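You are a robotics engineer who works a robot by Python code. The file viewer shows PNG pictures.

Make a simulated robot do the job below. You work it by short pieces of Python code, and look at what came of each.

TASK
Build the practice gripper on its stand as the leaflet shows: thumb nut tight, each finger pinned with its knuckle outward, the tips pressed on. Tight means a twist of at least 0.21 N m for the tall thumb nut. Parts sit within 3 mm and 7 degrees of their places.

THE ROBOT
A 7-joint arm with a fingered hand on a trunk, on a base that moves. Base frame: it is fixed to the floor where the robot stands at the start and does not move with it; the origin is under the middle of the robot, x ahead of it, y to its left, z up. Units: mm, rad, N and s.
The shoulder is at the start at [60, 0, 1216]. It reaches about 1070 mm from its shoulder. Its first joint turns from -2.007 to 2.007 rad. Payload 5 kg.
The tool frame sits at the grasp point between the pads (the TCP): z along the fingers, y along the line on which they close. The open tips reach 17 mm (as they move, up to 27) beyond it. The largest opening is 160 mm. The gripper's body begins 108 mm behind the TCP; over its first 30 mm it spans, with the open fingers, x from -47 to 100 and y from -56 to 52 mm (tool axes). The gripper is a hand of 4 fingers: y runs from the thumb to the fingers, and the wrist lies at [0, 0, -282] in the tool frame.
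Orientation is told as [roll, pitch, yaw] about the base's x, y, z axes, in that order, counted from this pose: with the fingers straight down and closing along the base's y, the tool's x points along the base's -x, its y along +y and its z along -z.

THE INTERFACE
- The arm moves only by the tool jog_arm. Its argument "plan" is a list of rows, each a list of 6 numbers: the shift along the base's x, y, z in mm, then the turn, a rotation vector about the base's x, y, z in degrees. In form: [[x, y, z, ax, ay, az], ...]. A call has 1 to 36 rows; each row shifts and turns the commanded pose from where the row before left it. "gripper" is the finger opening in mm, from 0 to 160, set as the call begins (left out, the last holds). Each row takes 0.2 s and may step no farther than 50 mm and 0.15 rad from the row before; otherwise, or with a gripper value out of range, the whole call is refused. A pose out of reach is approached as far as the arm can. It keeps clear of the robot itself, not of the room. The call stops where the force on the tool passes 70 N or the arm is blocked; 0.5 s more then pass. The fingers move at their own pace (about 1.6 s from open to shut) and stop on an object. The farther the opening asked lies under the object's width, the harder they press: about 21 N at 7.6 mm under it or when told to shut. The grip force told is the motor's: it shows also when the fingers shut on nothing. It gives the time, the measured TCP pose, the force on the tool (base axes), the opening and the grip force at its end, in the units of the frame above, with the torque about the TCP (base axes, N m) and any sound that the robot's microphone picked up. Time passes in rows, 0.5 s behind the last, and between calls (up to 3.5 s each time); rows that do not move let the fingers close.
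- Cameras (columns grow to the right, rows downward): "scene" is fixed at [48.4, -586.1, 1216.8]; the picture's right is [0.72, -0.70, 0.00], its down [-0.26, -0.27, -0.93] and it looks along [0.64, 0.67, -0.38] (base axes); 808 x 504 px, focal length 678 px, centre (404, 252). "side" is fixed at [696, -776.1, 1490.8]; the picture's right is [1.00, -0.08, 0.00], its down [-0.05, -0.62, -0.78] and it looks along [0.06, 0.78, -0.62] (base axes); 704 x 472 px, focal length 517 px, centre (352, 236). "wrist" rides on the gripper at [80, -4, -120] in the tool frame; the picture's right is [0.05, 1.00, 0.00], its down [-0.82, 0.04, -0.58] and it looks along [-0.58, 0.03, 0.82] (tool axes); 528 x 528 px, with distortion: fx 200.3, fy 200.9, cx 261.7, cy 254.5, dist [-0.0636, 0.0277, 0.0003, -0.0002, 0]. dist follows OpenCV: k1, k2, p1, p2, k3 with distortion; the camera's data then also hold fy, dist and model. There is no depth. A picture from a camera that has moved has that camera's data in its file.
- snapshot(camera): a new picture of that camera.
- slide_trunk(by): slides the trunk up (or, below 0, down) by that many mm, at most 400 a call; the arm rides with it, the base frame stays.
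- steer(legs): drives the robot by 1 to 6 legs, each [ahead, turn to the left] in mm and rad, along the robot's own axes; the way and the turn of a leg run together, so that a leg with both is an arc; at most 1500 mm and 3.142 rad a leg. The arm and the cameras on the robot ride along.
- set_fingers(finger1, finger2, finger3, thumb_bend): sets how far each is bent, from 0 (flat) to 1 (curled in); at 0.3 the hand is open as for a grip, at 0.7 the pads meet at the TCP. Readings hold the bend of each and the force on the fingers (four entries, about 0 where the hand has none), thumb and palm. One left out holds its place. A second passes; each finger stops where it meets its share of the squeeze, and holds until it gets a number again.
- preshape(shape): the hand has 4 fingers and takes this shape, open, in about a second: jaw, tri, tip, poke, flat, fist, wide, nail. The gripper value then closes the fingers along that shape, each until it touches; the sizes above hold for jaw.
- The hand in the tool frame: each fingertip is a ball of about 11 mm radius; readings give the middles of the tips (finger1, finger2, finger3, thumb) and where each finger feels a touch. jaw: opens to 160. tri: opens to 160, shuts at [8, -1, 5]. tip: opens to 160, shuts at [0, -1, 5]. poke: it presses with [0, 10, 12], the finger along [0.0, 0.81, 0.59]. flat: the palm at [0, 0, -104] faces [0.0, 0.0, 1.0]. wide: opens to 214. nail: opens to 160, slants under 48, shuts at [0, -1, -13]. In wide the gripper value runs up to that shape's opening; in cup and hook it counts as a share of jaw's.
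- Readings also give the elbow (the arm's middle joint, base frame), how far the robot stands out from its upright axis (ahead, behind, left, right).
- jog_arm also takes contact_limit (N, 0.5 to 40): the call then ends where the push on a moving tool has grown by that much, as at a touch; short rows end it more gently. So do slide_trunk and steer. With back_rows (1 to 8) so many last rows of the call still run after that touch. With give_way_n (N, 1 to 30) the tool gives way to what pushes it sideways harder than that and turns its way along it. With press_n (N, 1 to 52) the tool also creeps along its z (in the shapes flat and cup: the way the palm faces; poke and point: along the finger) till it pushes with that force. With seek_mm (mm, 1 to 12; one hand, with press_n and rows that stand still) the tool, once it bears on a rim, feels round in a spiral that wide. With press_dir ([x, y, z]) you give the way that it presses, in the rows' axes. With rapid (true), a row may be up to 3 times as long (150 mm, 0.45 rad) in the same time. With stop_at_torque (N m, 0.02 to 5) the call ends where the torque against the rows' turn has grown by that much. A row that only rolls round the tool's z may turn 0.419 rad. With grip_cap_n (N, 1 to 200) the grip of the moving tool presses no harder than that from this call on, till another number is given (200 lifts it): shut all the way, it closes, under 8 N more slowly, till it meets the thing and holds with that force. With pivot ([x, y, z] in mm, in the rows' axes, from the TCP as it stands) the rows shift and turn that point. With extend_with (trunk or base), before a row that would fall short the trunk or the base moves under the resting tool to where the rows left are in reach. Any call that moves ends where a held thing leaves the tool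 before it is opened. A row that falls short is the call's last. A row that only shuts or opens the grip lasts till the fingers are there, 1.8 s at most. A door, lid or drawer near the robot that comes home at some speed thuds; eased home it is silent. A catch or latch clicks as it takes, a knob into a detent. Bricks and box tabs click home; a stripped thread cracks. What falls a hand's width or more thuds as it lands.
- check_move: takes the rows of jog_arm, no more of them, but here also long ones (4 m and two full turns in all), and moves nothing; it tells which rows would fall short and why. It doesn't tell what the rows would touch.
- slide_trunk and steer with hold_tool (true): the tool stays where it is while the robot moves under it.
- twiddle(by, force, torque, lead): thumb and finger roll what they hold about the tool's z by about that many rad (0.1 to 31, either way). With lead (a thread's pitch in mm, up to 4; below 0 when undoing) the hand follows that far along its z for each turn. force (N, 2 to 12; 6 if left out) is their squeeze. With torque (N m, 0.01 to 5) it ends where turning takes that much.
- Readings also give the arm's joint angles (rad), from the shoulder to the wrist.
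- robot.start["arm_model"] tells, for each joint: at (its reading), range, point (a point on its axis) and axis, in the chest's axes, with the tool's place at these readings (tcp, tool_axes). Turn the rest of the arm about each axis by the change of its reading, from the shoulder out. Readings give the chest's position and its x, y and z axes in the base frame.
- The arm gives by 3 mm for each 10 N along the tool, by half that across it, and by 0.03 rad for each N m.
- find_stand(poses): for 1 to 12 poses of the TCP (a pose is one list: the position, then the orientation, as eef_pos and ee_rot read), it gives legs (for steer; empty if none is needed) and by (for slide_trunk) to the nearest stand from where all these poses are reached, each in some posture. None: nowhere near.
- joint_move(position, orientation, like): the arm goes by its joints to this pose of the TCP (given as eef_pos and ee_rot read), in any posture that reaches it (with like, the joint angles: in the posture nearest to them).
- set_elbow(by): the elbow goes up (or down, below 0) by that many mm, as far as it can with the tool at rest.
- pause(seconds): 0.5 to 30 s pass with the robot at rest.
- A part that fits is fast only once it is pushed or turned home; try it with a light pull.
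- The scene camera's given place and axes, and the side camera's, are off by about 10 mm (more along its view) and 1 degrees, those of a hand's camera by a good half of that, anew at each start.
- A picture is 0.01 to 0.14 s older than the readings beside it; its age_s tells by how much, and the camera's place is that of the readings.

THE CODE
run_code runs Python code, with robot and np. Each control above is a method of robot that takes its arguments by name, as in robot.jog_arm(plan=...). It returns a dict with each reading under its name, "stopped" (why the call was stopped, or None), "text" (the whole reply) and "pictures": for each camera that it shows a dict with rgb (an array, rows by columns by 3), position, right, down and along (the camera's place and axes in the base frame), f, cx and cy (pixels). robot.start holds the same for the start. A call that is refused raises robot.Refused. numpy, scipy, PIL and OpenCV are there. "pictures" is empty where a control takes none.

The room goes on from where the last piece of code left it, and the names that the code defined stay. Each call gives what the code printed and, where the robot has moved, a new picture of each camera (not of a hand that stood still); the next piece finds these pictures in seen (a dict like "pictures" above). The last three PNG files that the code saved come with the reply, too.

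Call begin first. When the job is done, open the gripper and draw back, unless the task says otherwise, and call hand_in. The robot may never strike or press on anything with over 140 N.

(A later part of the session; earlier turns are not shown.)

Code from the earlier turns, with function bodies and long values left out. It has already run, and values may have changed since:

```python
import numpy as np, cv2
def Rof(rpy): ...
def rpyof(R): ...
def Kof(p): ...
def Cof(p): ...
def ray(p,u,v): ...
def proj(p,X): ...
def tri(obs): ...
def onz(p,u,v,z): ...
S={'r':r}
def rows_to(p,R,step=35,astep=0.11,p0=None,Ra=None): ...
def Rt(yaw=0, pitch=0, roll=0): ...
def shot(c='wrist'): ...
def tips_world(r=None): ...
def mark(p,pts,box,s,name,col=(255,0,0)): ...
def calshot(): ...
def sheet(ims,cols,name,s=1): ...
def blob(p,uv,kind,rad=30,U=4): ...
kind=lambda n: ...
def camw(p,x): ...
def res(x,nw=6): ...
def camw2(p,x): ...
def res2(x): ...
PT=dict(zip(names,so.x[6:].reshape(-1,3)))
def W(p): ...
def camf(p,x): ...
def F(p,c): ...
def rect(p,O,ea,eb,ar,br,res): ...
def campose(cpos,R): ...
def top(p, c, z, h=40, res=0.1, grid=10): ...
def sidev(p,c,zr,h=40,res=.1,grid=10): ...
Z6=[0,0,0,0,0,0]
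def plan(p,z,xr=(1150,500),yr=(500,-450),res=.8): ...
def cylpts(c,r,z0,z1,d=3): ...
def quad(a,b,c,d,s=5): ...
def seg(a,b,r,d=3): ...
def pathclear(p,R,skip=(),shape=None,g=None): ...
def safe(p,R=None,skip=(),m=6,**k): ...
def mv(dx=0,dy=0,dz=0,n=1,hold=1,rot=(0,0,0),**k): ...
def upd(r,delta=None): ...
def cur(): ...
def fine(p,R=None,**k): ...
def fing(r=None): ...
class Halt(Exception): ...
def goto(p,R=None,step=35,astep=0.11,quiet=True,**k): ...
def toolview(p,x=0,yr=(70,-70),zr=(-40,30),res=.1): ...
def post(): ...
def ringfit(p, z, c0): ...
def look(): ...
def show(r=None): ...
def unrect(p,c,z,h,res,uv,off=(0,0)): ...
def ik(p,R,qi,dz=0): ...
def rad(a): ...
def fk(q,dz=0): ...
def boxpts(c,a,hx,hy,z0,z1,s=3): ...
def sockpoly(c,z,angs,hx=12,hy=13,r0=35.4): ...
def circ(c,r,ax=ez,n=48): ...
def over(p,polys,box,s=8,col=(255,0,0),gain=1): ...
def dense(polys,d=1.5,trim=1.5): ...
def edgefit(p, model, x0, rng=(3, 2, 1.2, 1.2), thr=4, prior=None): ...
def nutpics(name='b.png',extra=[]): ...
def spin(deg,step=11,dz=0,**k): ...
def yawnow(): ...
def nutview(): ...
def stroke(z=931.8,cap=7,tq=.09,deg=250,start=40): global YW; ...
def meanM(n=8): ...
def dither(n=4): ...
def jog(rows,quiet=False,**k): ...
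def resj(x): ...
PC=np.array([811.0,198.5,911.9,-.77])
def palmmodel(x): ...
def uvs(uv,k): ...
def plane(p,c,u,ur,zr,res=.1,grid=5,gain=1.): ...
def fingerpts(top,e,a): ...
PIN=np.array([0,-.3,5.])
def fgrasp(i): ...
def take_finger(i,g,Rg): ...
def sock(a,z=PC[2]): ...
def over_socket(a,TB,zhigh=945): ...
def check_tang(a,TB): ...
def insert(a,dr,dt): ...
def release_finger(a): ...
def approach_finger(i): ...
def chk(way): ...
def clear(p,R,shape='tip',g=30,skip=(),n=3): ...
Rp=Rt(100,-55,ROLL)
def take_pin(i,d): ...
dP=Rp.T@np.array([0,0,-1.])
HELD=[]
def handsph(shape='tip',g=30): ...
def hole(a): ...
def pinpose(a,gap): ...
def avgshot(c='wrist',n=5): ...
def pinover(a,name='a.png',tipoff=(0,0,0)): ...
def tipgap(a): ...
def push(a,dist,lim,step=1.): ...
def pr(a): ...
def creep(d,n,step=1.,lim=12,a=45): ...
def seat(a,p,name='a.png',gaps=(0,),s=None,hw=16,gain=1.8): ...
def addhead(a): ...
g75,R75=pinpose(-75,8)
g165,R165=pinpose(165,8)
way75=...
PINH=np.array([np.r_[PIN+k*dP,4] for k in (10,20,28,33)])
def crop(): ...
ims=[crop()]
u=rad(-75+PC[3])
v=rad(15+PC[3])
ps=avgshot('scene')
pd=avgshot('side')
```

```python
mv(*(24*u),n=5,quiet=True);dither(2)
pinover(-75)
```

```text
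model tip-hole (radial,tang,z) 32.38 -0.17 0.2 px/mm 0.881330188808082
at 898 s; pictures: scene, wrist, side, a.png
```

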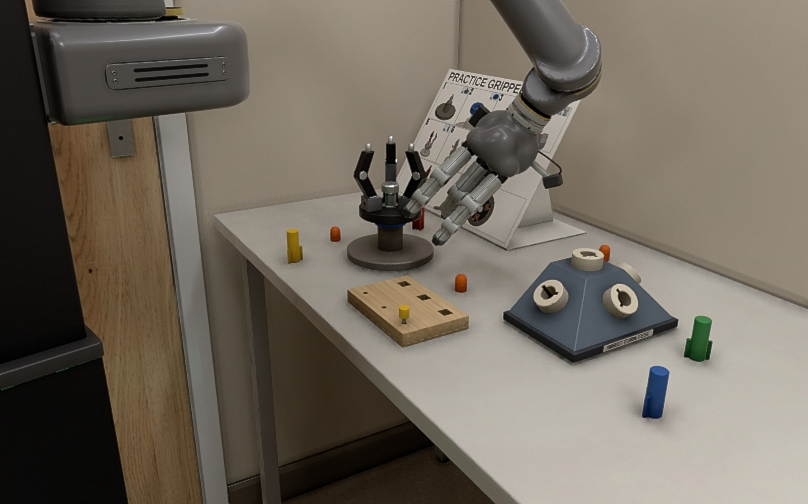

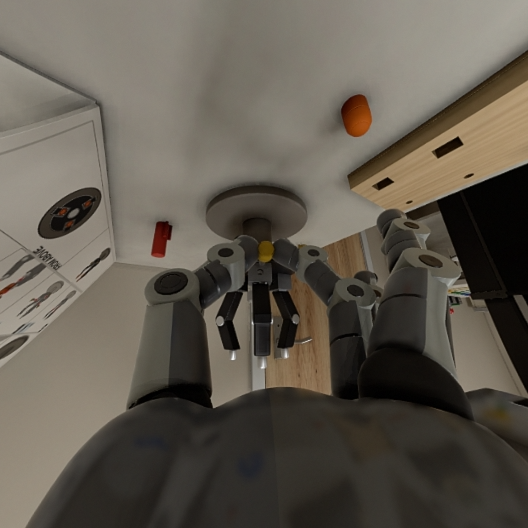

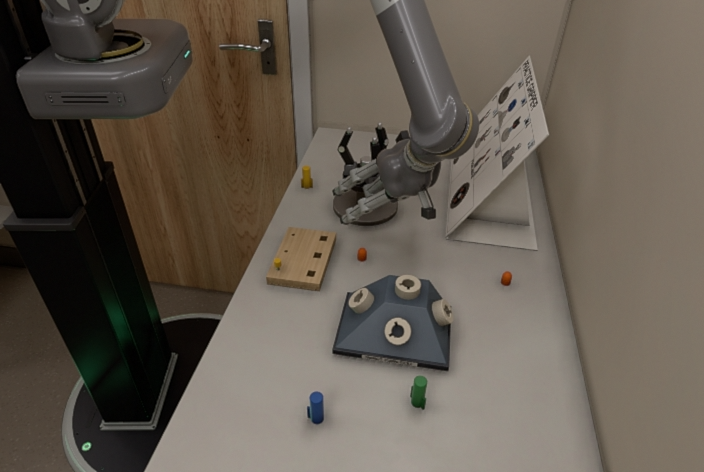

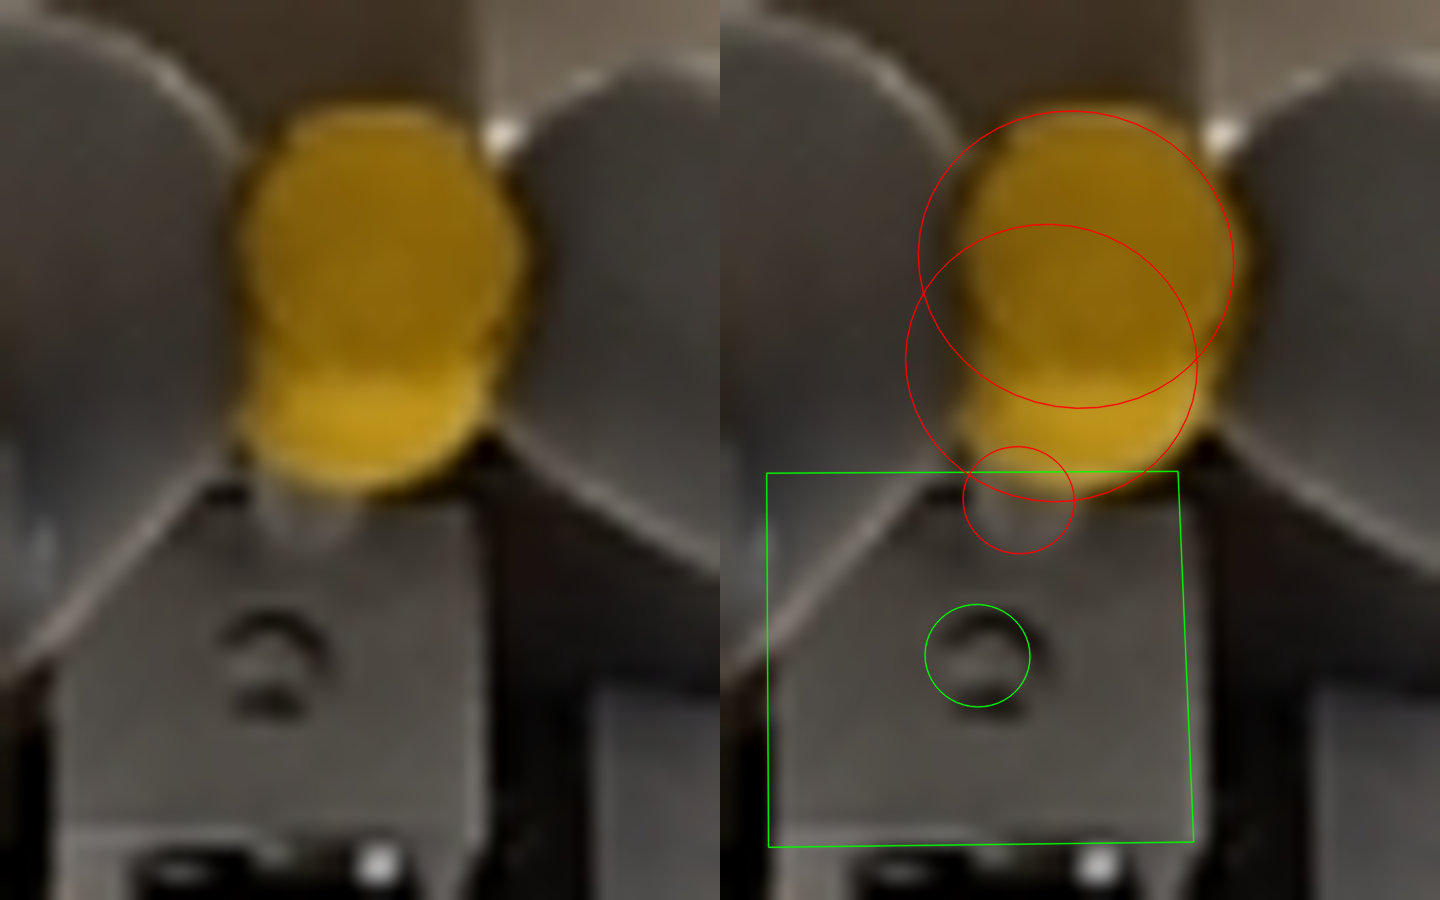

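```python
ty=R75[:,1]*[1,1,0]
g,Rn=pinpose(-75,3);g=g+.6*ty+[0,0,.3]
fine(g,Rn);dither(2);fine(g,Rn);print(tipgap(-75),ty@v)
push(-75,14,3,.7)
```

```text
[ 2.94 -0.11  0.61] -0.9985366703262117
est=[828.6 126.3 904.8] pos=[827.2, 126.5, 905.2] rpy=[  2.5 -35.2 104.5] F=[0.5, 0.2, -1.2] M=[0.0, 0.01, 0.03] w=9.4 ff=11.9
   tips [[30.3, 95.3, 3.9], [0.7, 14.4, 6.3], [-30.2, 94.5, 4.2], [-0.2, -16.1, 3.7]] ff [0.1, 11.9, 0.0, 0.1, 12.1, 0.0] touch [None, [0.3, 6.8, 6.2], None, [0.0, -6.1, 4.3]]
   tip [-11.27  -0.55   0.78]
at 905 s; pictures: scene, wrist, side
```

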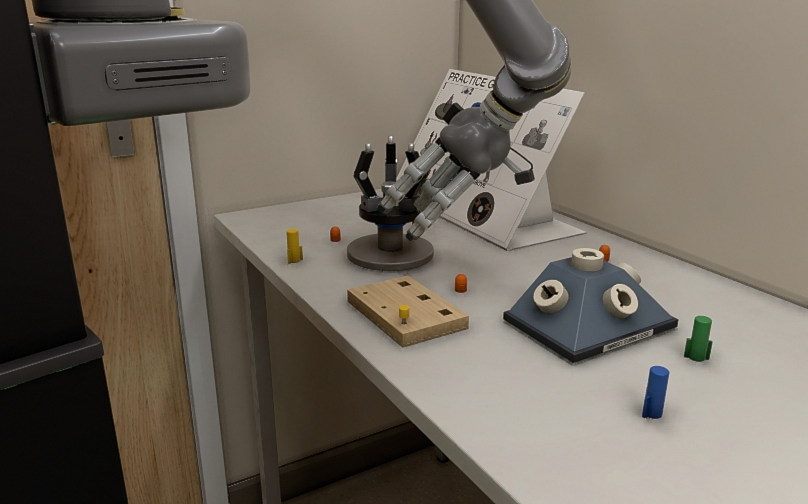

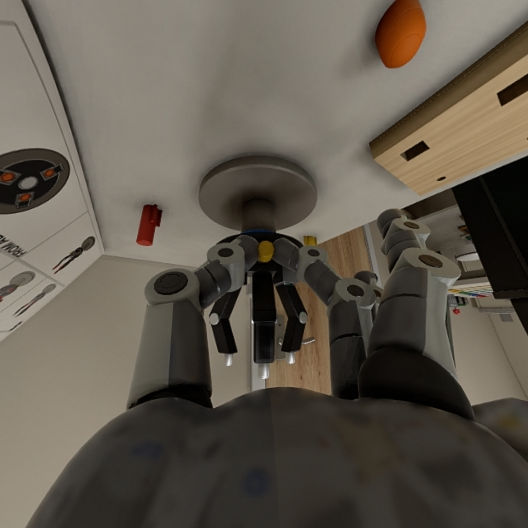

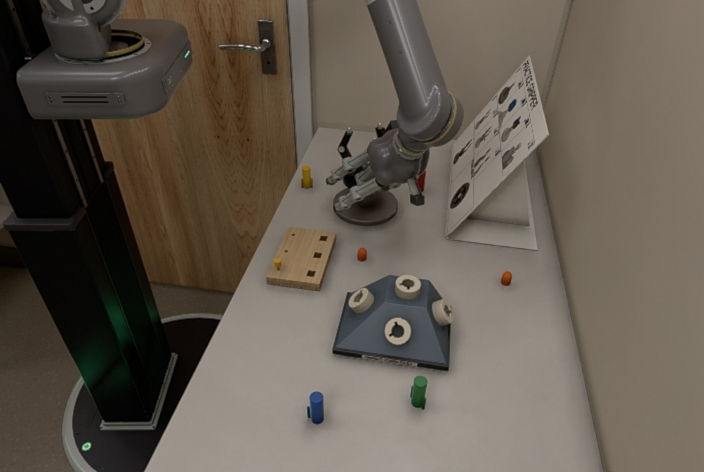

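```python
push(-75,9.5,4,.7)
def raw(a):
    c=np.array(S['r']['eef_pos'])+cur()[1]@PIN-np.r_[PC[:2],0];return np.array([c@rad(a+PC[3]),c@rad(a+PC[3]+90),c[2]])
def creep(d,n,step=1.,lim=12,a=45):
    d=np.array(d)
    for i in range(n):
        r=mv(*(step*d),n=1,hold=2,quiet=True)
        Fo=np.array(r['mean force']);snd=[l for l in r['text'].split('\n') if 'sound' in l or 'click' in l]
        if -Fo@d>1: upd(r,'reset')
        print(i,raw(a).round(1),'F',Fo.round(1),'along',round(float(-Fo@d),1),snd,r['fingertips'][1],r['fingertips'][3],r['stopped'])
        if -Fo@d>lim or r['stopped']: break
def finish_pin(a):
    u=rad(a+PC[3])
    jog([Z6]*4,gripper=24,quiet=True);HELD[:]=[]
    mv(*((83-pr(a)[0])*u),n=6,contact_limit=4,quiet=True)
    seat(a,avgshot(),'a.png',hw=22)
    jog([Z6]*6,gripper=0,grip_cap_n=20,quiet=True);print(pr(a))
    creep(-u,22,1.,14,a)
    r=mv(*(12*u),n=4,quiet=True);upd(r,'reset')
    jog([Z6]*4,gripper=34,quiet=True);dither(4);print(pr(a))
    seat(a,avgshot(),'b.png',hw=22);addhead(a)
if tipgap(-75)[0]<-18: finish_pin(-75)
```

```text
est=[826.  135.5 904.5] pos=[825.4, 135.5, 903.9] rpy=[  2.5 -35.2 104.5] F=[1.4, -1.0, 0.2] M=[0.03, -0.02, -0.05] w=9.4 ff=11.9
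   tips [[30.3, 95.3, 3.9], [0.7, 14.4, 6.3], [-30.2, 94.5, 4.2], [-0.2, -16.1, 3.7]] ff [0.0, 11.8, 0.1, 0.0, 12.3, 0.0] touch [None, [0.1, 7.1, 6.1], None, [0.1, -6.4, 4.1]]
   tip [-20.83  -0.78   0.54]
[ 82.87  -0.85 900.53]
0 [ 80.8  -0.9 899.9] F [ 0.4 -0.2 -0.5] along 0.3 [] [-0.6, 7.3, 6.1] [0.4, -8.9, 2.8] None
1 [ 80.   -0.  900.1] F [ 0.1 -0.  -0.3] along 0.1 [] [-0.6, 7.3, 6.1] [0.4, -8.9, 2.8] None
2 [ 79.6   0.4 899.8] F [ 0.  -0.3 -0. ] along 0.3 [] [-0.6, 7.3, 6.1] [0.4, -8.9, 2.8] None
3 [ 79.6   0.4 899.8] F [-0.2 -0.4  0.1] along 0.3 [] [-0.6, 7.3, 6.1] [0.4, -8.9, 2.8] None
4 [ 78.7  -0.5 900.2] F [-0.   0.1 -0.4] along -0.1 [] [-0.6, 7.3, 6.1] [0.4, -8.9, 2.8] None
5 [ 76.4  -0.8 900.7] F [ 0.6 -0.5  0.4] along 0.7 [] [-0.6, 7.3, 6.1] [0.4, -8.9, 2.8] None
6 [ 75.5   2.2 900.7] F [ 0.3 -0.4  0. ] along 0.5 [] [-0.6, 7.3, 6.1] [0.4, -8.9, 2.8] None
7 [ 74.2  -0.1 900.3] F [0.  0.1 0.3] along -0.1 [] [-0.6, 7.3, 6.1] [0.4, -8.9, 2.8] None
8 [ 74.2  -0.1 900.3] F [-0.3 -0.1 -0. ] along 0.0 [] [-0.6, 7.3, 6.1] [0.4, -8.9, 2.8] None
9 [ 72.   -0.4 900.5] F [ 0.5 -0.9  0.2] along 1.0 [] [-0.6, 7.3, 6.1] [-0.3, -10.1, 3.7] None
10 [ 71.7   0.4 899.4] F [ 0.4 -2.2  0.1] along 2.2 [] [-0.6, 7.3, 6.1] [0.3, -9.0, 3.9] None
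11 [ 71.7   0.5 899.3] F [ 0.9 -2.7  0.3] along 2.9 [] [-0.6, 7.3, 6.1] [-0.5, -9.5, 3.2] None
12 [ 71.4   0.4 899.9] F [ 1.2 -4.6  0. ] along 4.8 [] [-0.6, 7.3, 6.1] [-0.5, -9.5, 3.2] None
13 [ 71.1  -1.3 901. ] F [ 2.7 -6.7  0.3] along 7.1 [] [-0.6, 7.3, 6.1] [-0.5, -9.5, 3.2] None
14 [ 70.9  -1.2 901.1] F [ 2.7 -8.7  0.2] along 9.1 [] [-0.6, 7.3, 6.1] [-0.5, -9.5, 3.2] None
15 [ 70.9  -1.2 901.1] F [ 3.8 -8.8 -0.4] along 9.5 [] [-0.6, 7.3, 6.1] [-0.5, -9.5, 3.2] None
16 [ 70.7  -1.2 901.2] F [  3.7 -11.8  -0.4] along 12.4 [] [-0.6, 7.3, 6.1] [-0.5, -9.5, 3.2] None
17 [ 71.7  -0.1 901. ] F [  3.9 -14.2   0.4] along 14.7 [] [-0.6, 7.3, 6.1] [-0.5, -9.5, 3.2] None
[ 75.88  -0.12 901.07]
at 933 s; pictures: scene, wrist, side, a.png, b.png
```

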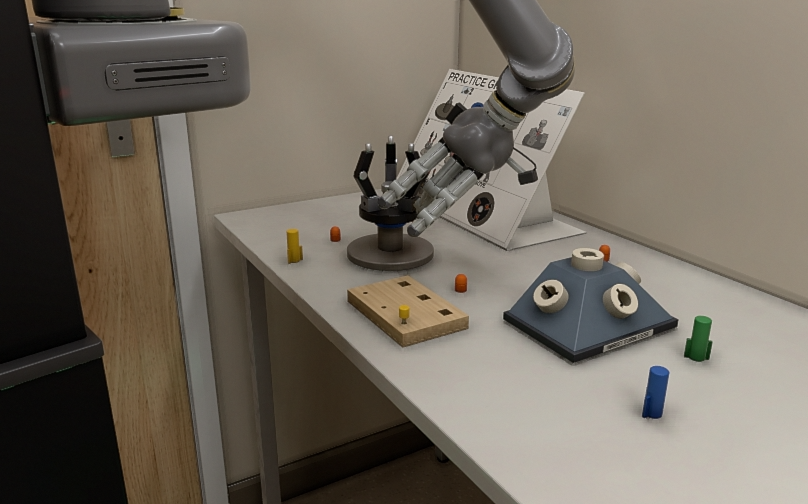

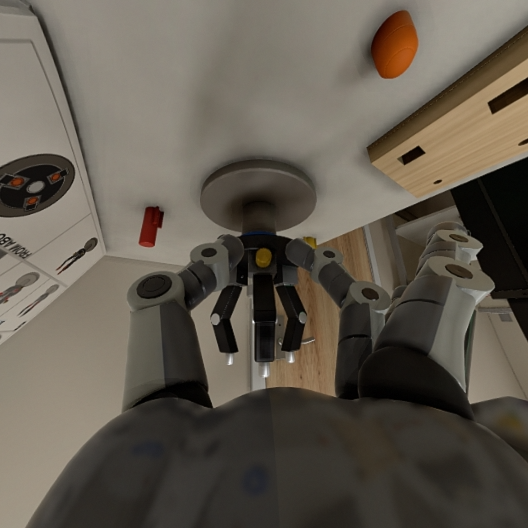

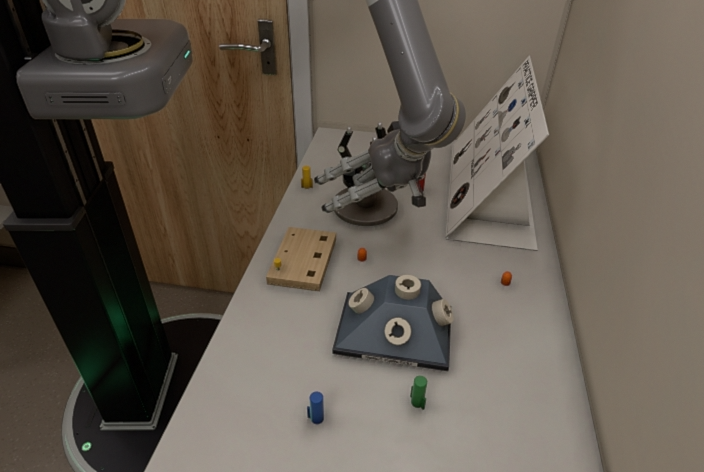

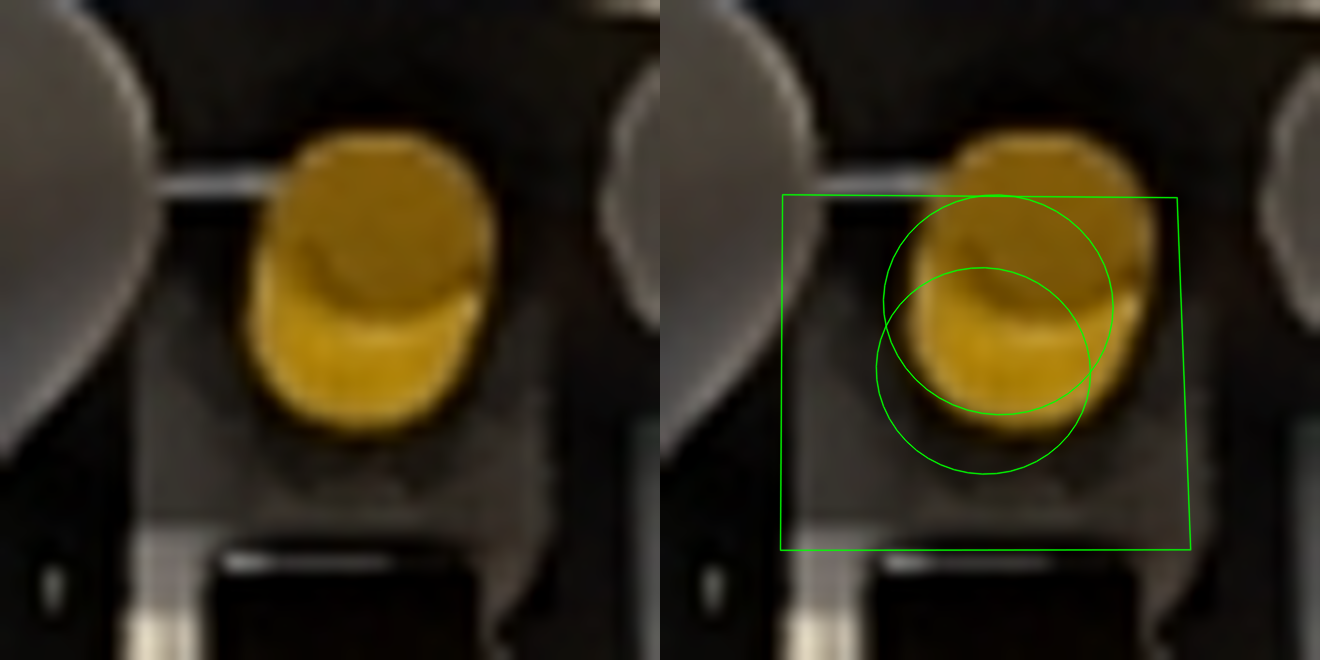

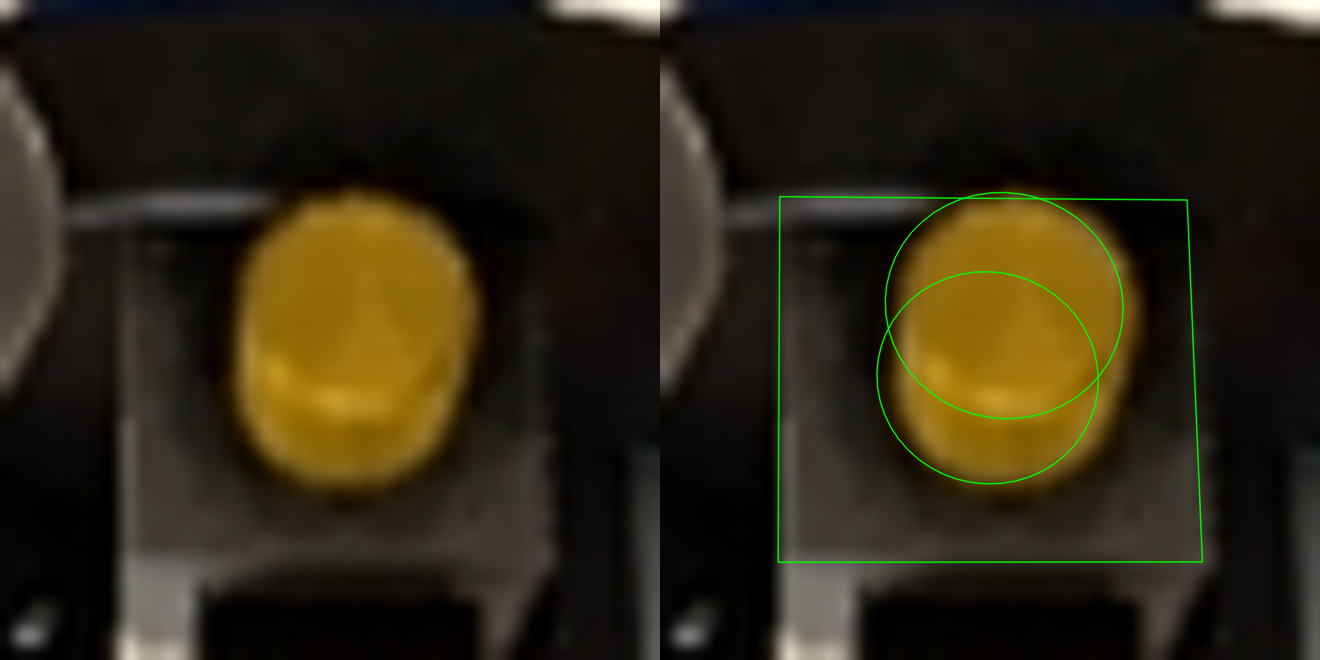

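```python
safe(g75,R75,gripper=24,m=0,step=8)
for p_,R_ in way75[1:7][::-1]: safe(p_,R_,step=25)
g=np.r_[PT['p3'][:2],838]-Rp@PIN
safe(g+[0,0,70],Rp);safe(g+[0,0,28],Rp,step=12,m=3);dither();fine(g+[0,0,24],Rp);show();post()
p=avgshot();sheet([top(p,PT['p3'],842.5,20,.07,5)],1,'a.png')
```

```text
est=[618.9 -21.4 864.7] pos=[618.5, -22.2, 864.2] rpy=[ 2.5 55.2 99.3] F=[-0.6, 0.5, 0.1] M=[0.0, -0.01, 0.01] w=25.1 ff=0.1
  q [-0.77, 1.25, -0.244, 2.344, -1.628, 0.696, -1.292] elbow [648.5, 357.1, 1387.3] chest z 1302.7
at 954 s; pictures: scene, wrist, side, a.png
```

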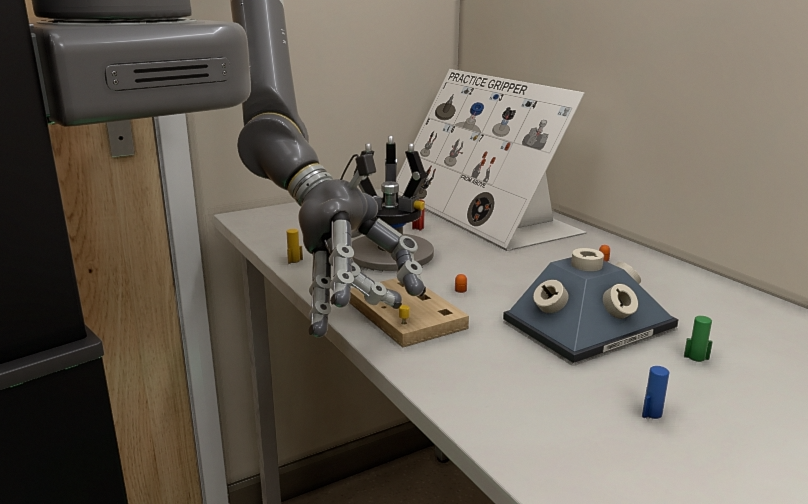

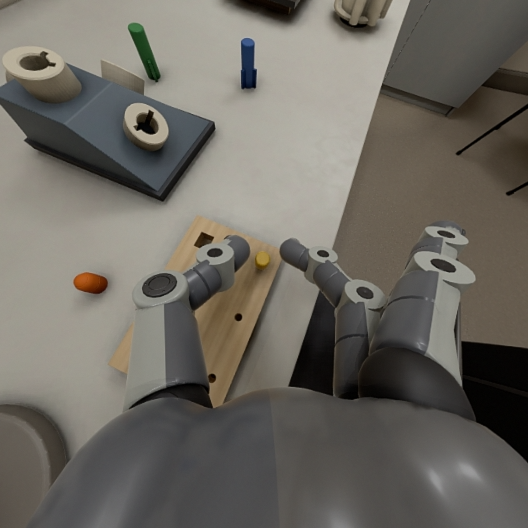

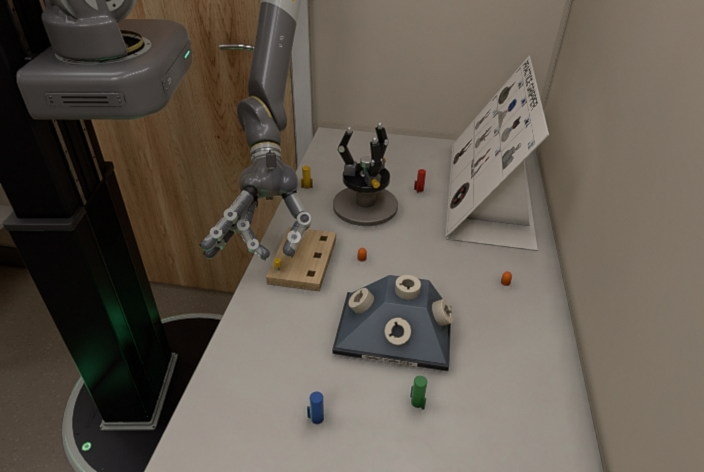

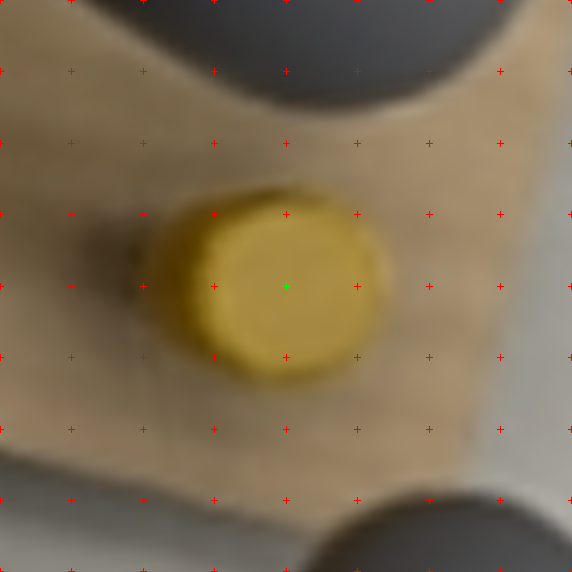

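```python
mv(dz=25,n=3,quiet=True)
r=robot.slide_trunk(by=70,hold_tool=True);upd(r,'reset');show();post();print(r['stopped'],r['trunk travel left (down, up)'])
way165=[([620,-22,900],Rp),([655,0,940],Rt(65,-25)),([690,60,940],Rt(25,0)),([700,150,925],Rt(0,20)),(g165+[-15,4,8],R165),(g165,R165),pinpose(165,-26)]
print(chk(way165))
p0,Ra=way165[0]
for p_,R_ in way165[1:-1]:
    HELD[:]=[PINH];print(clear(p_,R_,g=10));HELD[:]=[]
```

```text
est=[617.5 -22.4 890.5] pos=[617.5, -22.4, 890.5] rpy=[ 2.5 55.2 99.2] F=[-0.2, -0.2, 0.2] M=[0.0, 0.0, -0.02] w=25.1 ff=0.0
  q [-0.749, 1.368, -0.213, 2.248, -1.648, 0.709, -1.25] elbow [658.8, 354.6, 1410.2] chest z 1370.3
None [-982.0, 8.0]
every row is in reach
fingertips at the last pose, as now bent (base frame): [[752.0, 342.0, 902.0], [763.0, 236.0, 900.0], [799.0, 330.0, 938.0], [751.0, 192.0, 900.0]]
[(77.1, 'p3', (-27, -1, 23)), (82.9, 'rack', (-27, -1, 23)), (102.9, 'table', (-27, -1, 23))]
[(75.9, 'F165', (-30, 114, -22)), (84.4, 'palmS', (-30, 95, 4)), (92.1, 'rack', (-27, -1, 23))]
[(23.0, 'F165', (-30, 90, -12)), (35.6, 'palmS', (-30, 95, 4)), (58.2, 'yellow', (30, 95, 4))]
[(21.7, 'palmS', (-27, -1, 23)), (24.9, 'F165', (-27, -1, 23)), (40.8, 'yellow', (30, 95, 4))]
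[(6.2, 'palmS', (-27, -1, 23)), (15.0, 'F165', (-27, -1, 23)), (37.4, 'stand', (-27, -1, 23))]
at 957 s; pictures: scene, wrist, side
```

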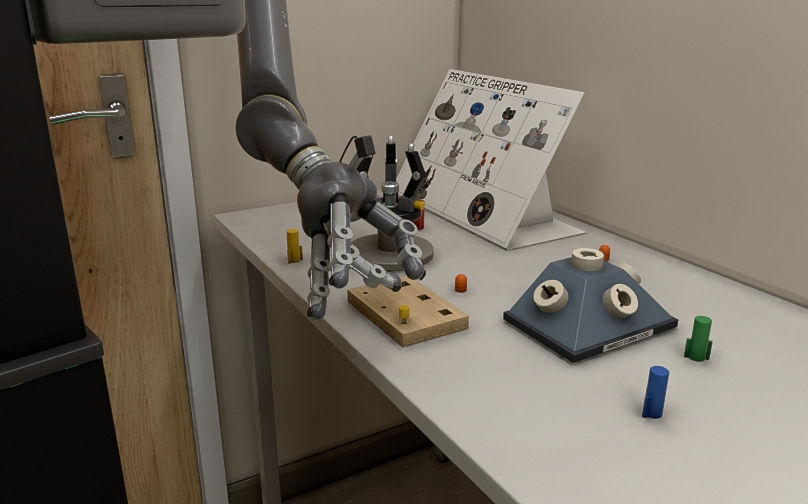

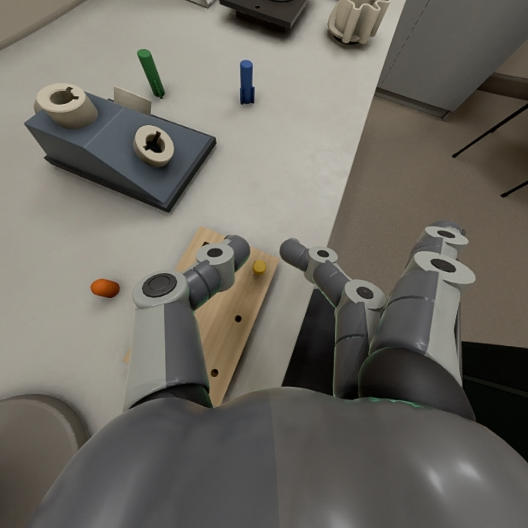

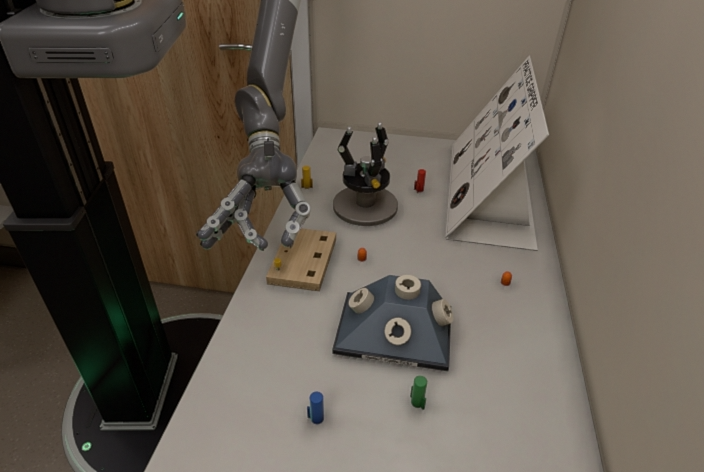

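```python
way165[3]=([685,155,925],Rt(0,20))
fine(g+[0,0,24],Rp);dither(4);fine(g+[0,0,24],Rp)
p=avgshot();sheet([top(p,PT['p3'],842.5,20,.07,5)],1,'c.png')
take_pin(3,np.array([-.1,-.3]))
```

```text
est=[619.  -21.3 840.3] pos=[619.3, -21.0, 839.9] rpy=[  3.1  54.9 100.3] F=[-0.1, -0.2, 0.0] M=[0.02, 0.03, 0.02] w=25.1 ff=0.2
   tips [[30.1, 122.4, -12.8], [0.5, 21.9, 6.3], [-30.0, 123.2, -13.9], [0.0, -24.0, 4.5]] ff [0.1, 0.1, 0.1, 0.0, 0.1, 0.1] touch None
est=[619.  -21.3 840.3] pos=[619.3, -20.9, 839.9] rpy=[  3.1  55.  100.2] F=[-0.06, -0.08, 0.02] M=[0.0, -0.02, 0.04] w=11.6 ff=12.4
   tips [[29.5, 100.6, 3.0], [-0.2, 14.2, 5.9], [-30.1, 95.6, 4.3], [-0.1, -16.6, 3.3]] ff [0.1, 9.7, 0.1, 0.0, 9.7, 0.0] touch [None, [0.0, 7.3, 6.2], None, [-0.1, -6.0, 2.7]]
est=[618.9 -21.  870.2] pos=[618.6, -20.5, 869.9] rpy=[  3.1  55.  100.2] F=[0.4, -0.4, -0.3] M=[-0.01, 0.01, -0.01] w=11.6 ff=12.1
   tips [[30.1, 99.5, 3.2], [-0.2, 14.2, 5.9], [-30.3, 93.8, 4.3], [-0.1, -16.6, 3.3]] ff [0.0, 9.6, 0.1, 0.0, 9.7, 0.0] touch [None, [0.8, 7.7, 5.8], None, [0.0, -6.2, 2.6]]
[619.65 -24.86 882.29]
at 971 s; pictures: scene, wrist, side, c.png, a.png, b.png
```

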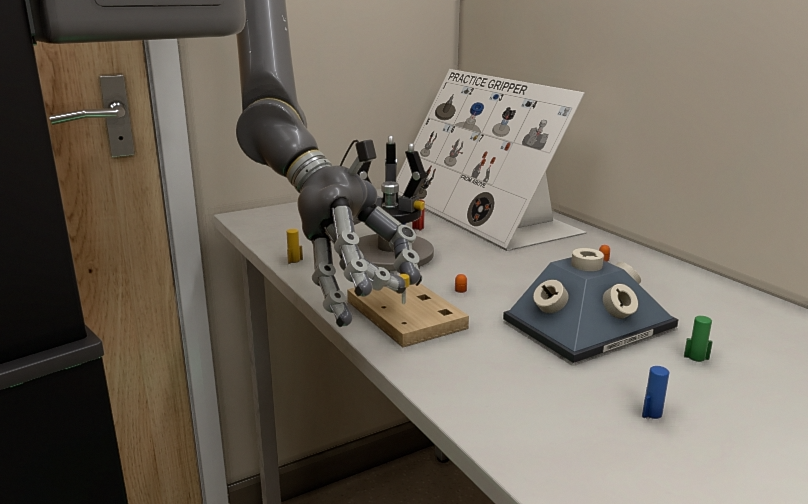

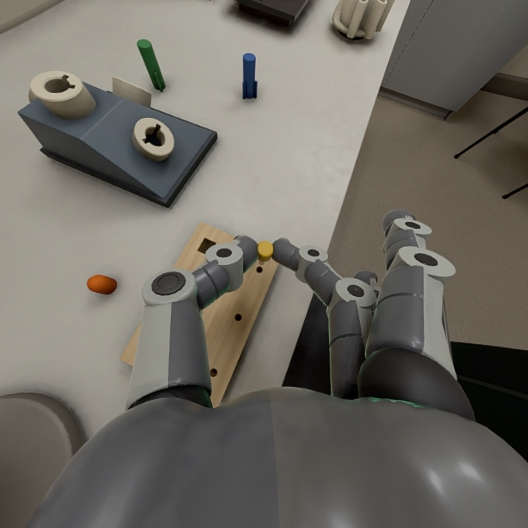

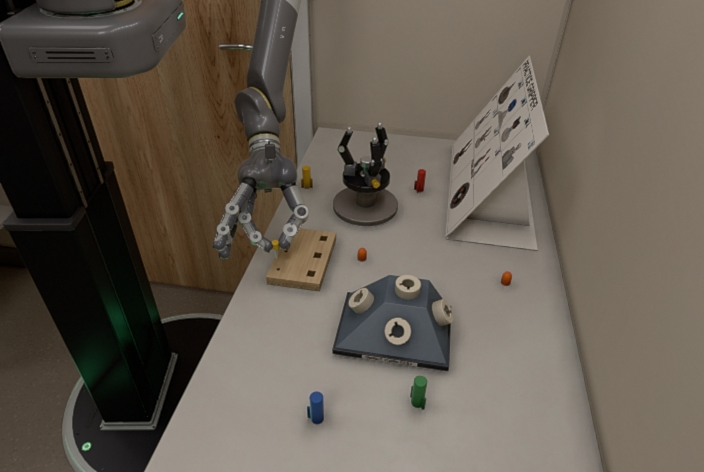

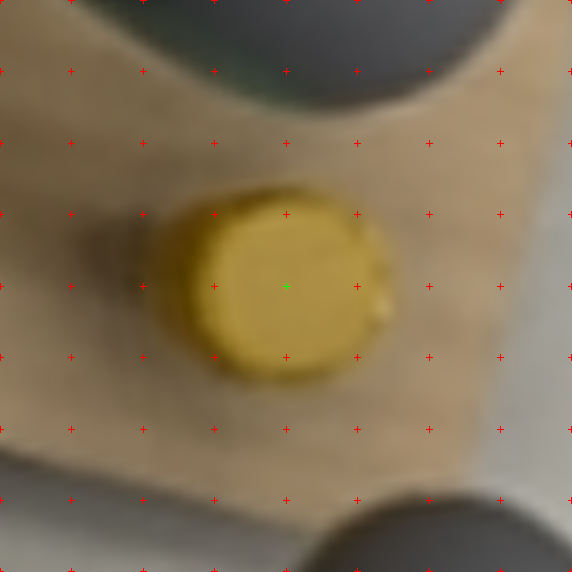

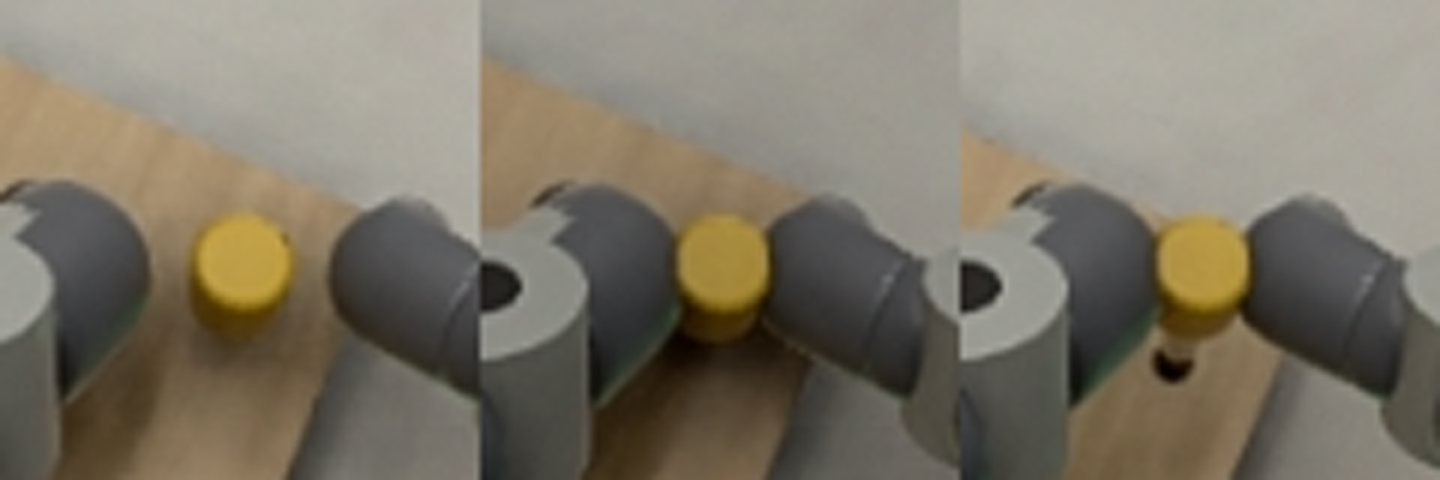

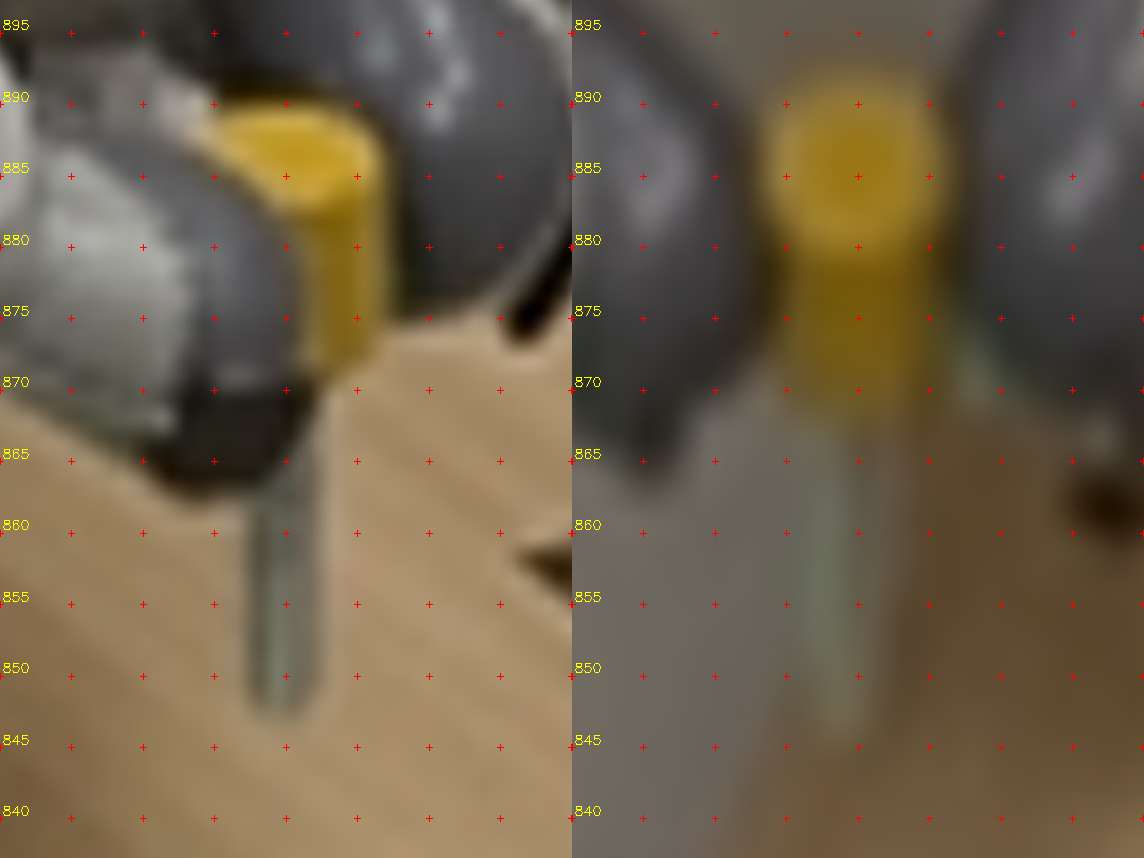

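```python
HELD[:]=[PINH]
way165[4]=(pinpose(165,28)[0]+[0,0,5],R165)
print(chk(way165))
ims=[crop()]
for p_,R_ in way165[:5]:
    safe(p_,R_,step=12,astep=.07);ims.append(crop());print(np.round(cur()[0]),S['r']['width'],S['r']['finger forces'])
    if S['r']['width']<7: raise Exception('lost')
sheet(ims,3,'b.png',4);post()
g,Rn=pinpose(165,28);fine(g,Rn);dither(4);fine(g,Rn);show()
pinover(165)
```

```text
would fall short: row 5 (row 5: joint 4 at its end (1 is at the shoulder); short by 6.0 mm and 0.035 rad; another posture of the arm reaches the last pose; with extend_with the robot looks for a place from which the rows are in reach)
fingertips at the last pose, as now bent (base frame): [[755.0, 317.0, 889.0], [760.0, 228.0, 900.0], [802.0, 298.0, 923.0], [751.0, 197.0, 901.0]]
[620. -22. 900.] 11.6 [0.0, 9.8, 0.0, 0.0, 9.7, 0.0]
[655.  -0. 940.] 11.6 [0.1, 9.7, 0.0, 0.0, 9.6, 0.0]
[689.  60. 940.] 11.6 [0.0, 9.6, 0.0, 0.0, 9.4, 0.1]
[685. 155. 924.] 11.6 [0.1, 9.3, 0.0, 0.1, 9.4, 0.0]
[701. 229. 909.] 11.6 [0.0, 9.2, 0.1, 0.2, 9.3, 0.0]
  q [-0.796, 1.101, -0.059, 2.475, 0.826, -1.068, -0.733] elbow [627.1, 356.7, 1513.0] chest z 1372.0
est=[701.9 229.5 904.3] pos=[702.4, 229.6, 904.8] rpy=[  3.1 -35.  -15.4] F=[-0.4, -0.1, -0.4] M=[0.05, -0.02, 0.01] w=11.6 ff=12.3
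model tip-hole (radial,tang,z) 27.83 -0.38 0.16 px/mm 0.898845984640087
at 985 s; pictures: scene, wrist, side, b.png, a.png
```

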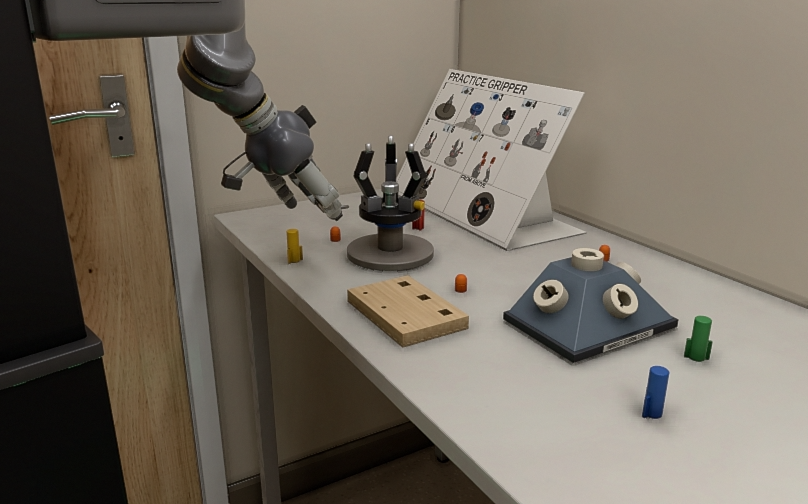

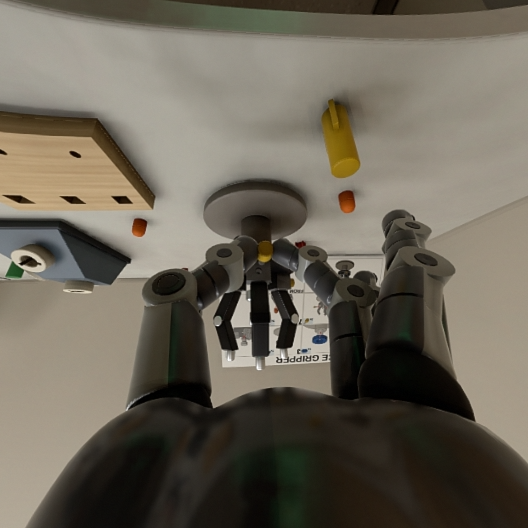

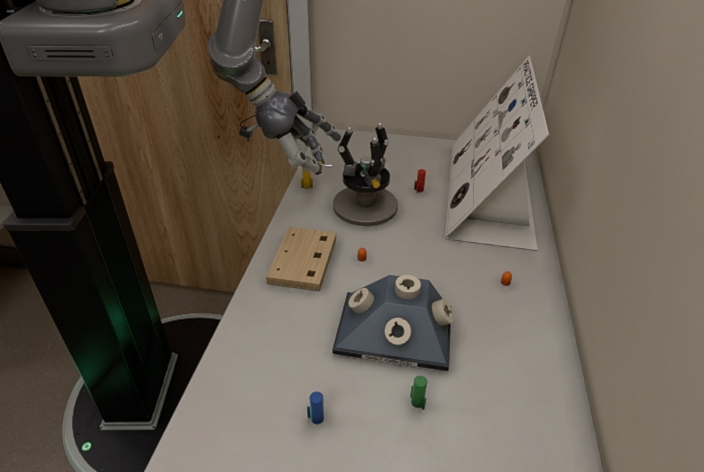

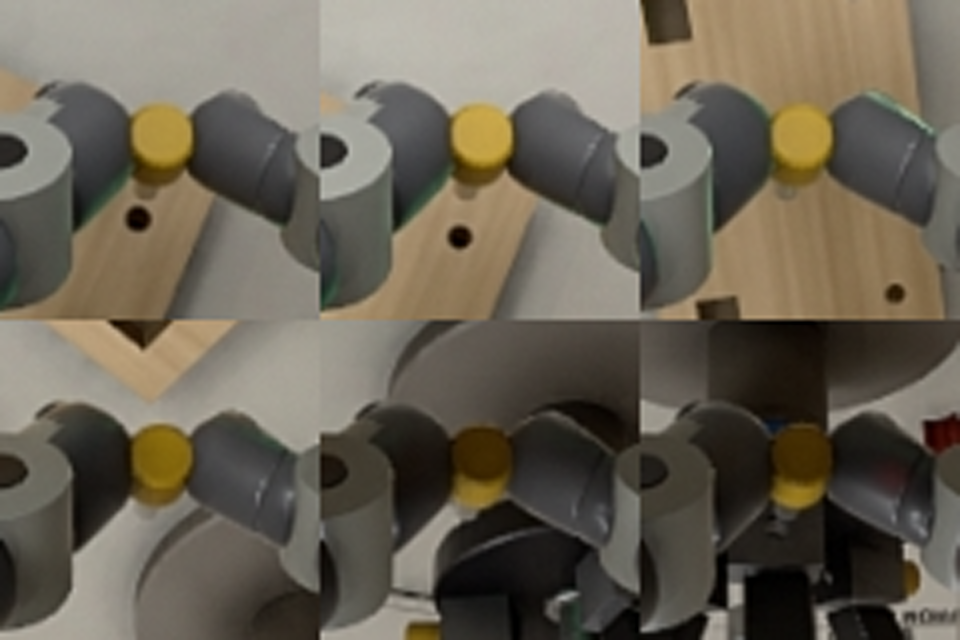

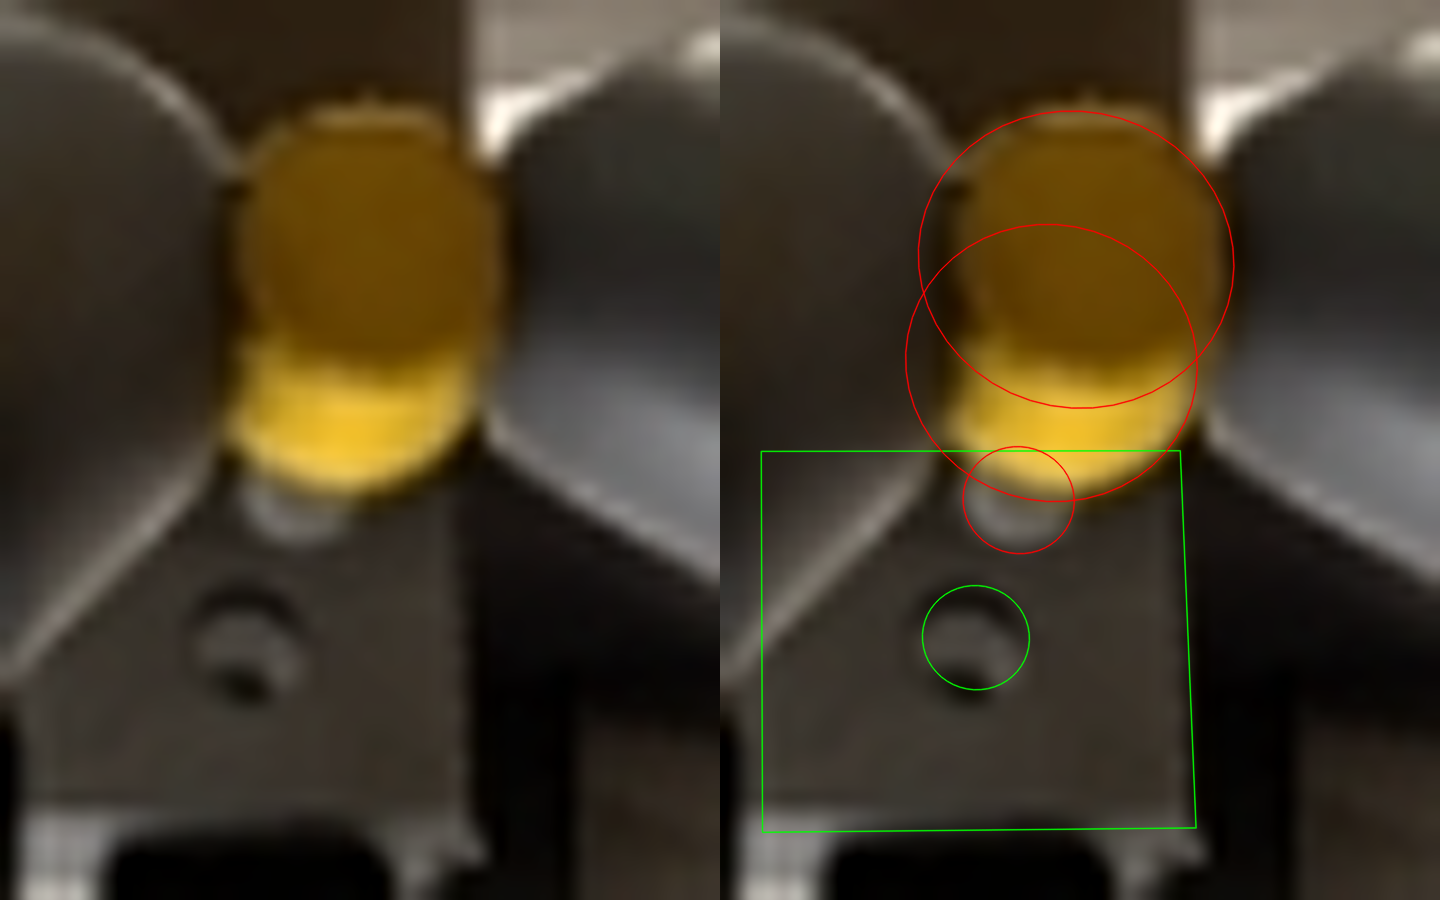

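```python
ty=R165[:,1]*[1,1,0];u=rad(165+PC[3])
g,Rn=pinpose(165,3);g=g-.5*ty+[0,0,.2]
fine(g,Rn);dither(2);fine(g,Rn);print(tipgap(165))
r=push(165,14,3,.7)
if not r['stopped']:
    r=push(165,9.5,4,.7)
```

```text
[2.95 0.47 0.21]
est=[739.1 218.3 904.2] pos=[738.7, 218.0, 904.1] rpy=[  3.2 -35.1 -16. ] F=[0.6, 0.8, -0.2] M=[-0.01, -0.02, 0.0] w=11.1 ff=11.8
   tips [[30.1, 99.5, 3.2], [-0.3, 14.3, 5.7], [-30.3, 93.8, 4.3], [-0.1, -16.6, 3.3]] ff [0.0, 9.9, 0.0, 0.0, 9.8, 0.1] touch [None, [0.4, 6.7, 5.5], None, [0.9, -7.2, 3.4]]
   tip [-10.95   0.63   0.16]
est=[748.3 215.6 904.3] pos=[748.6, 215.4, 904.5] rpy=[  3.2 -35.1 -15.9] F=[-0.5, 0.0, 0.1] M=[0.05, -0.02, 0.06] w=9.0 ff=12.4
   tips [[30.1, 99.5, 3.2], [-0.5, 10.3, 3.9], [-30.3, 93.8, 4.3], [0.1, -14.5, 2.6]] ff [0.0, 7.9, 0.0, 0.0, 7.4, 0.1] touch [None, [-0.3, 4.2, 4.2], None, [0.4, -8.3, 2.8]]
   tip [-20.59   0.61   0.24]
at 995 s; pictures: scene, wrist, side
```

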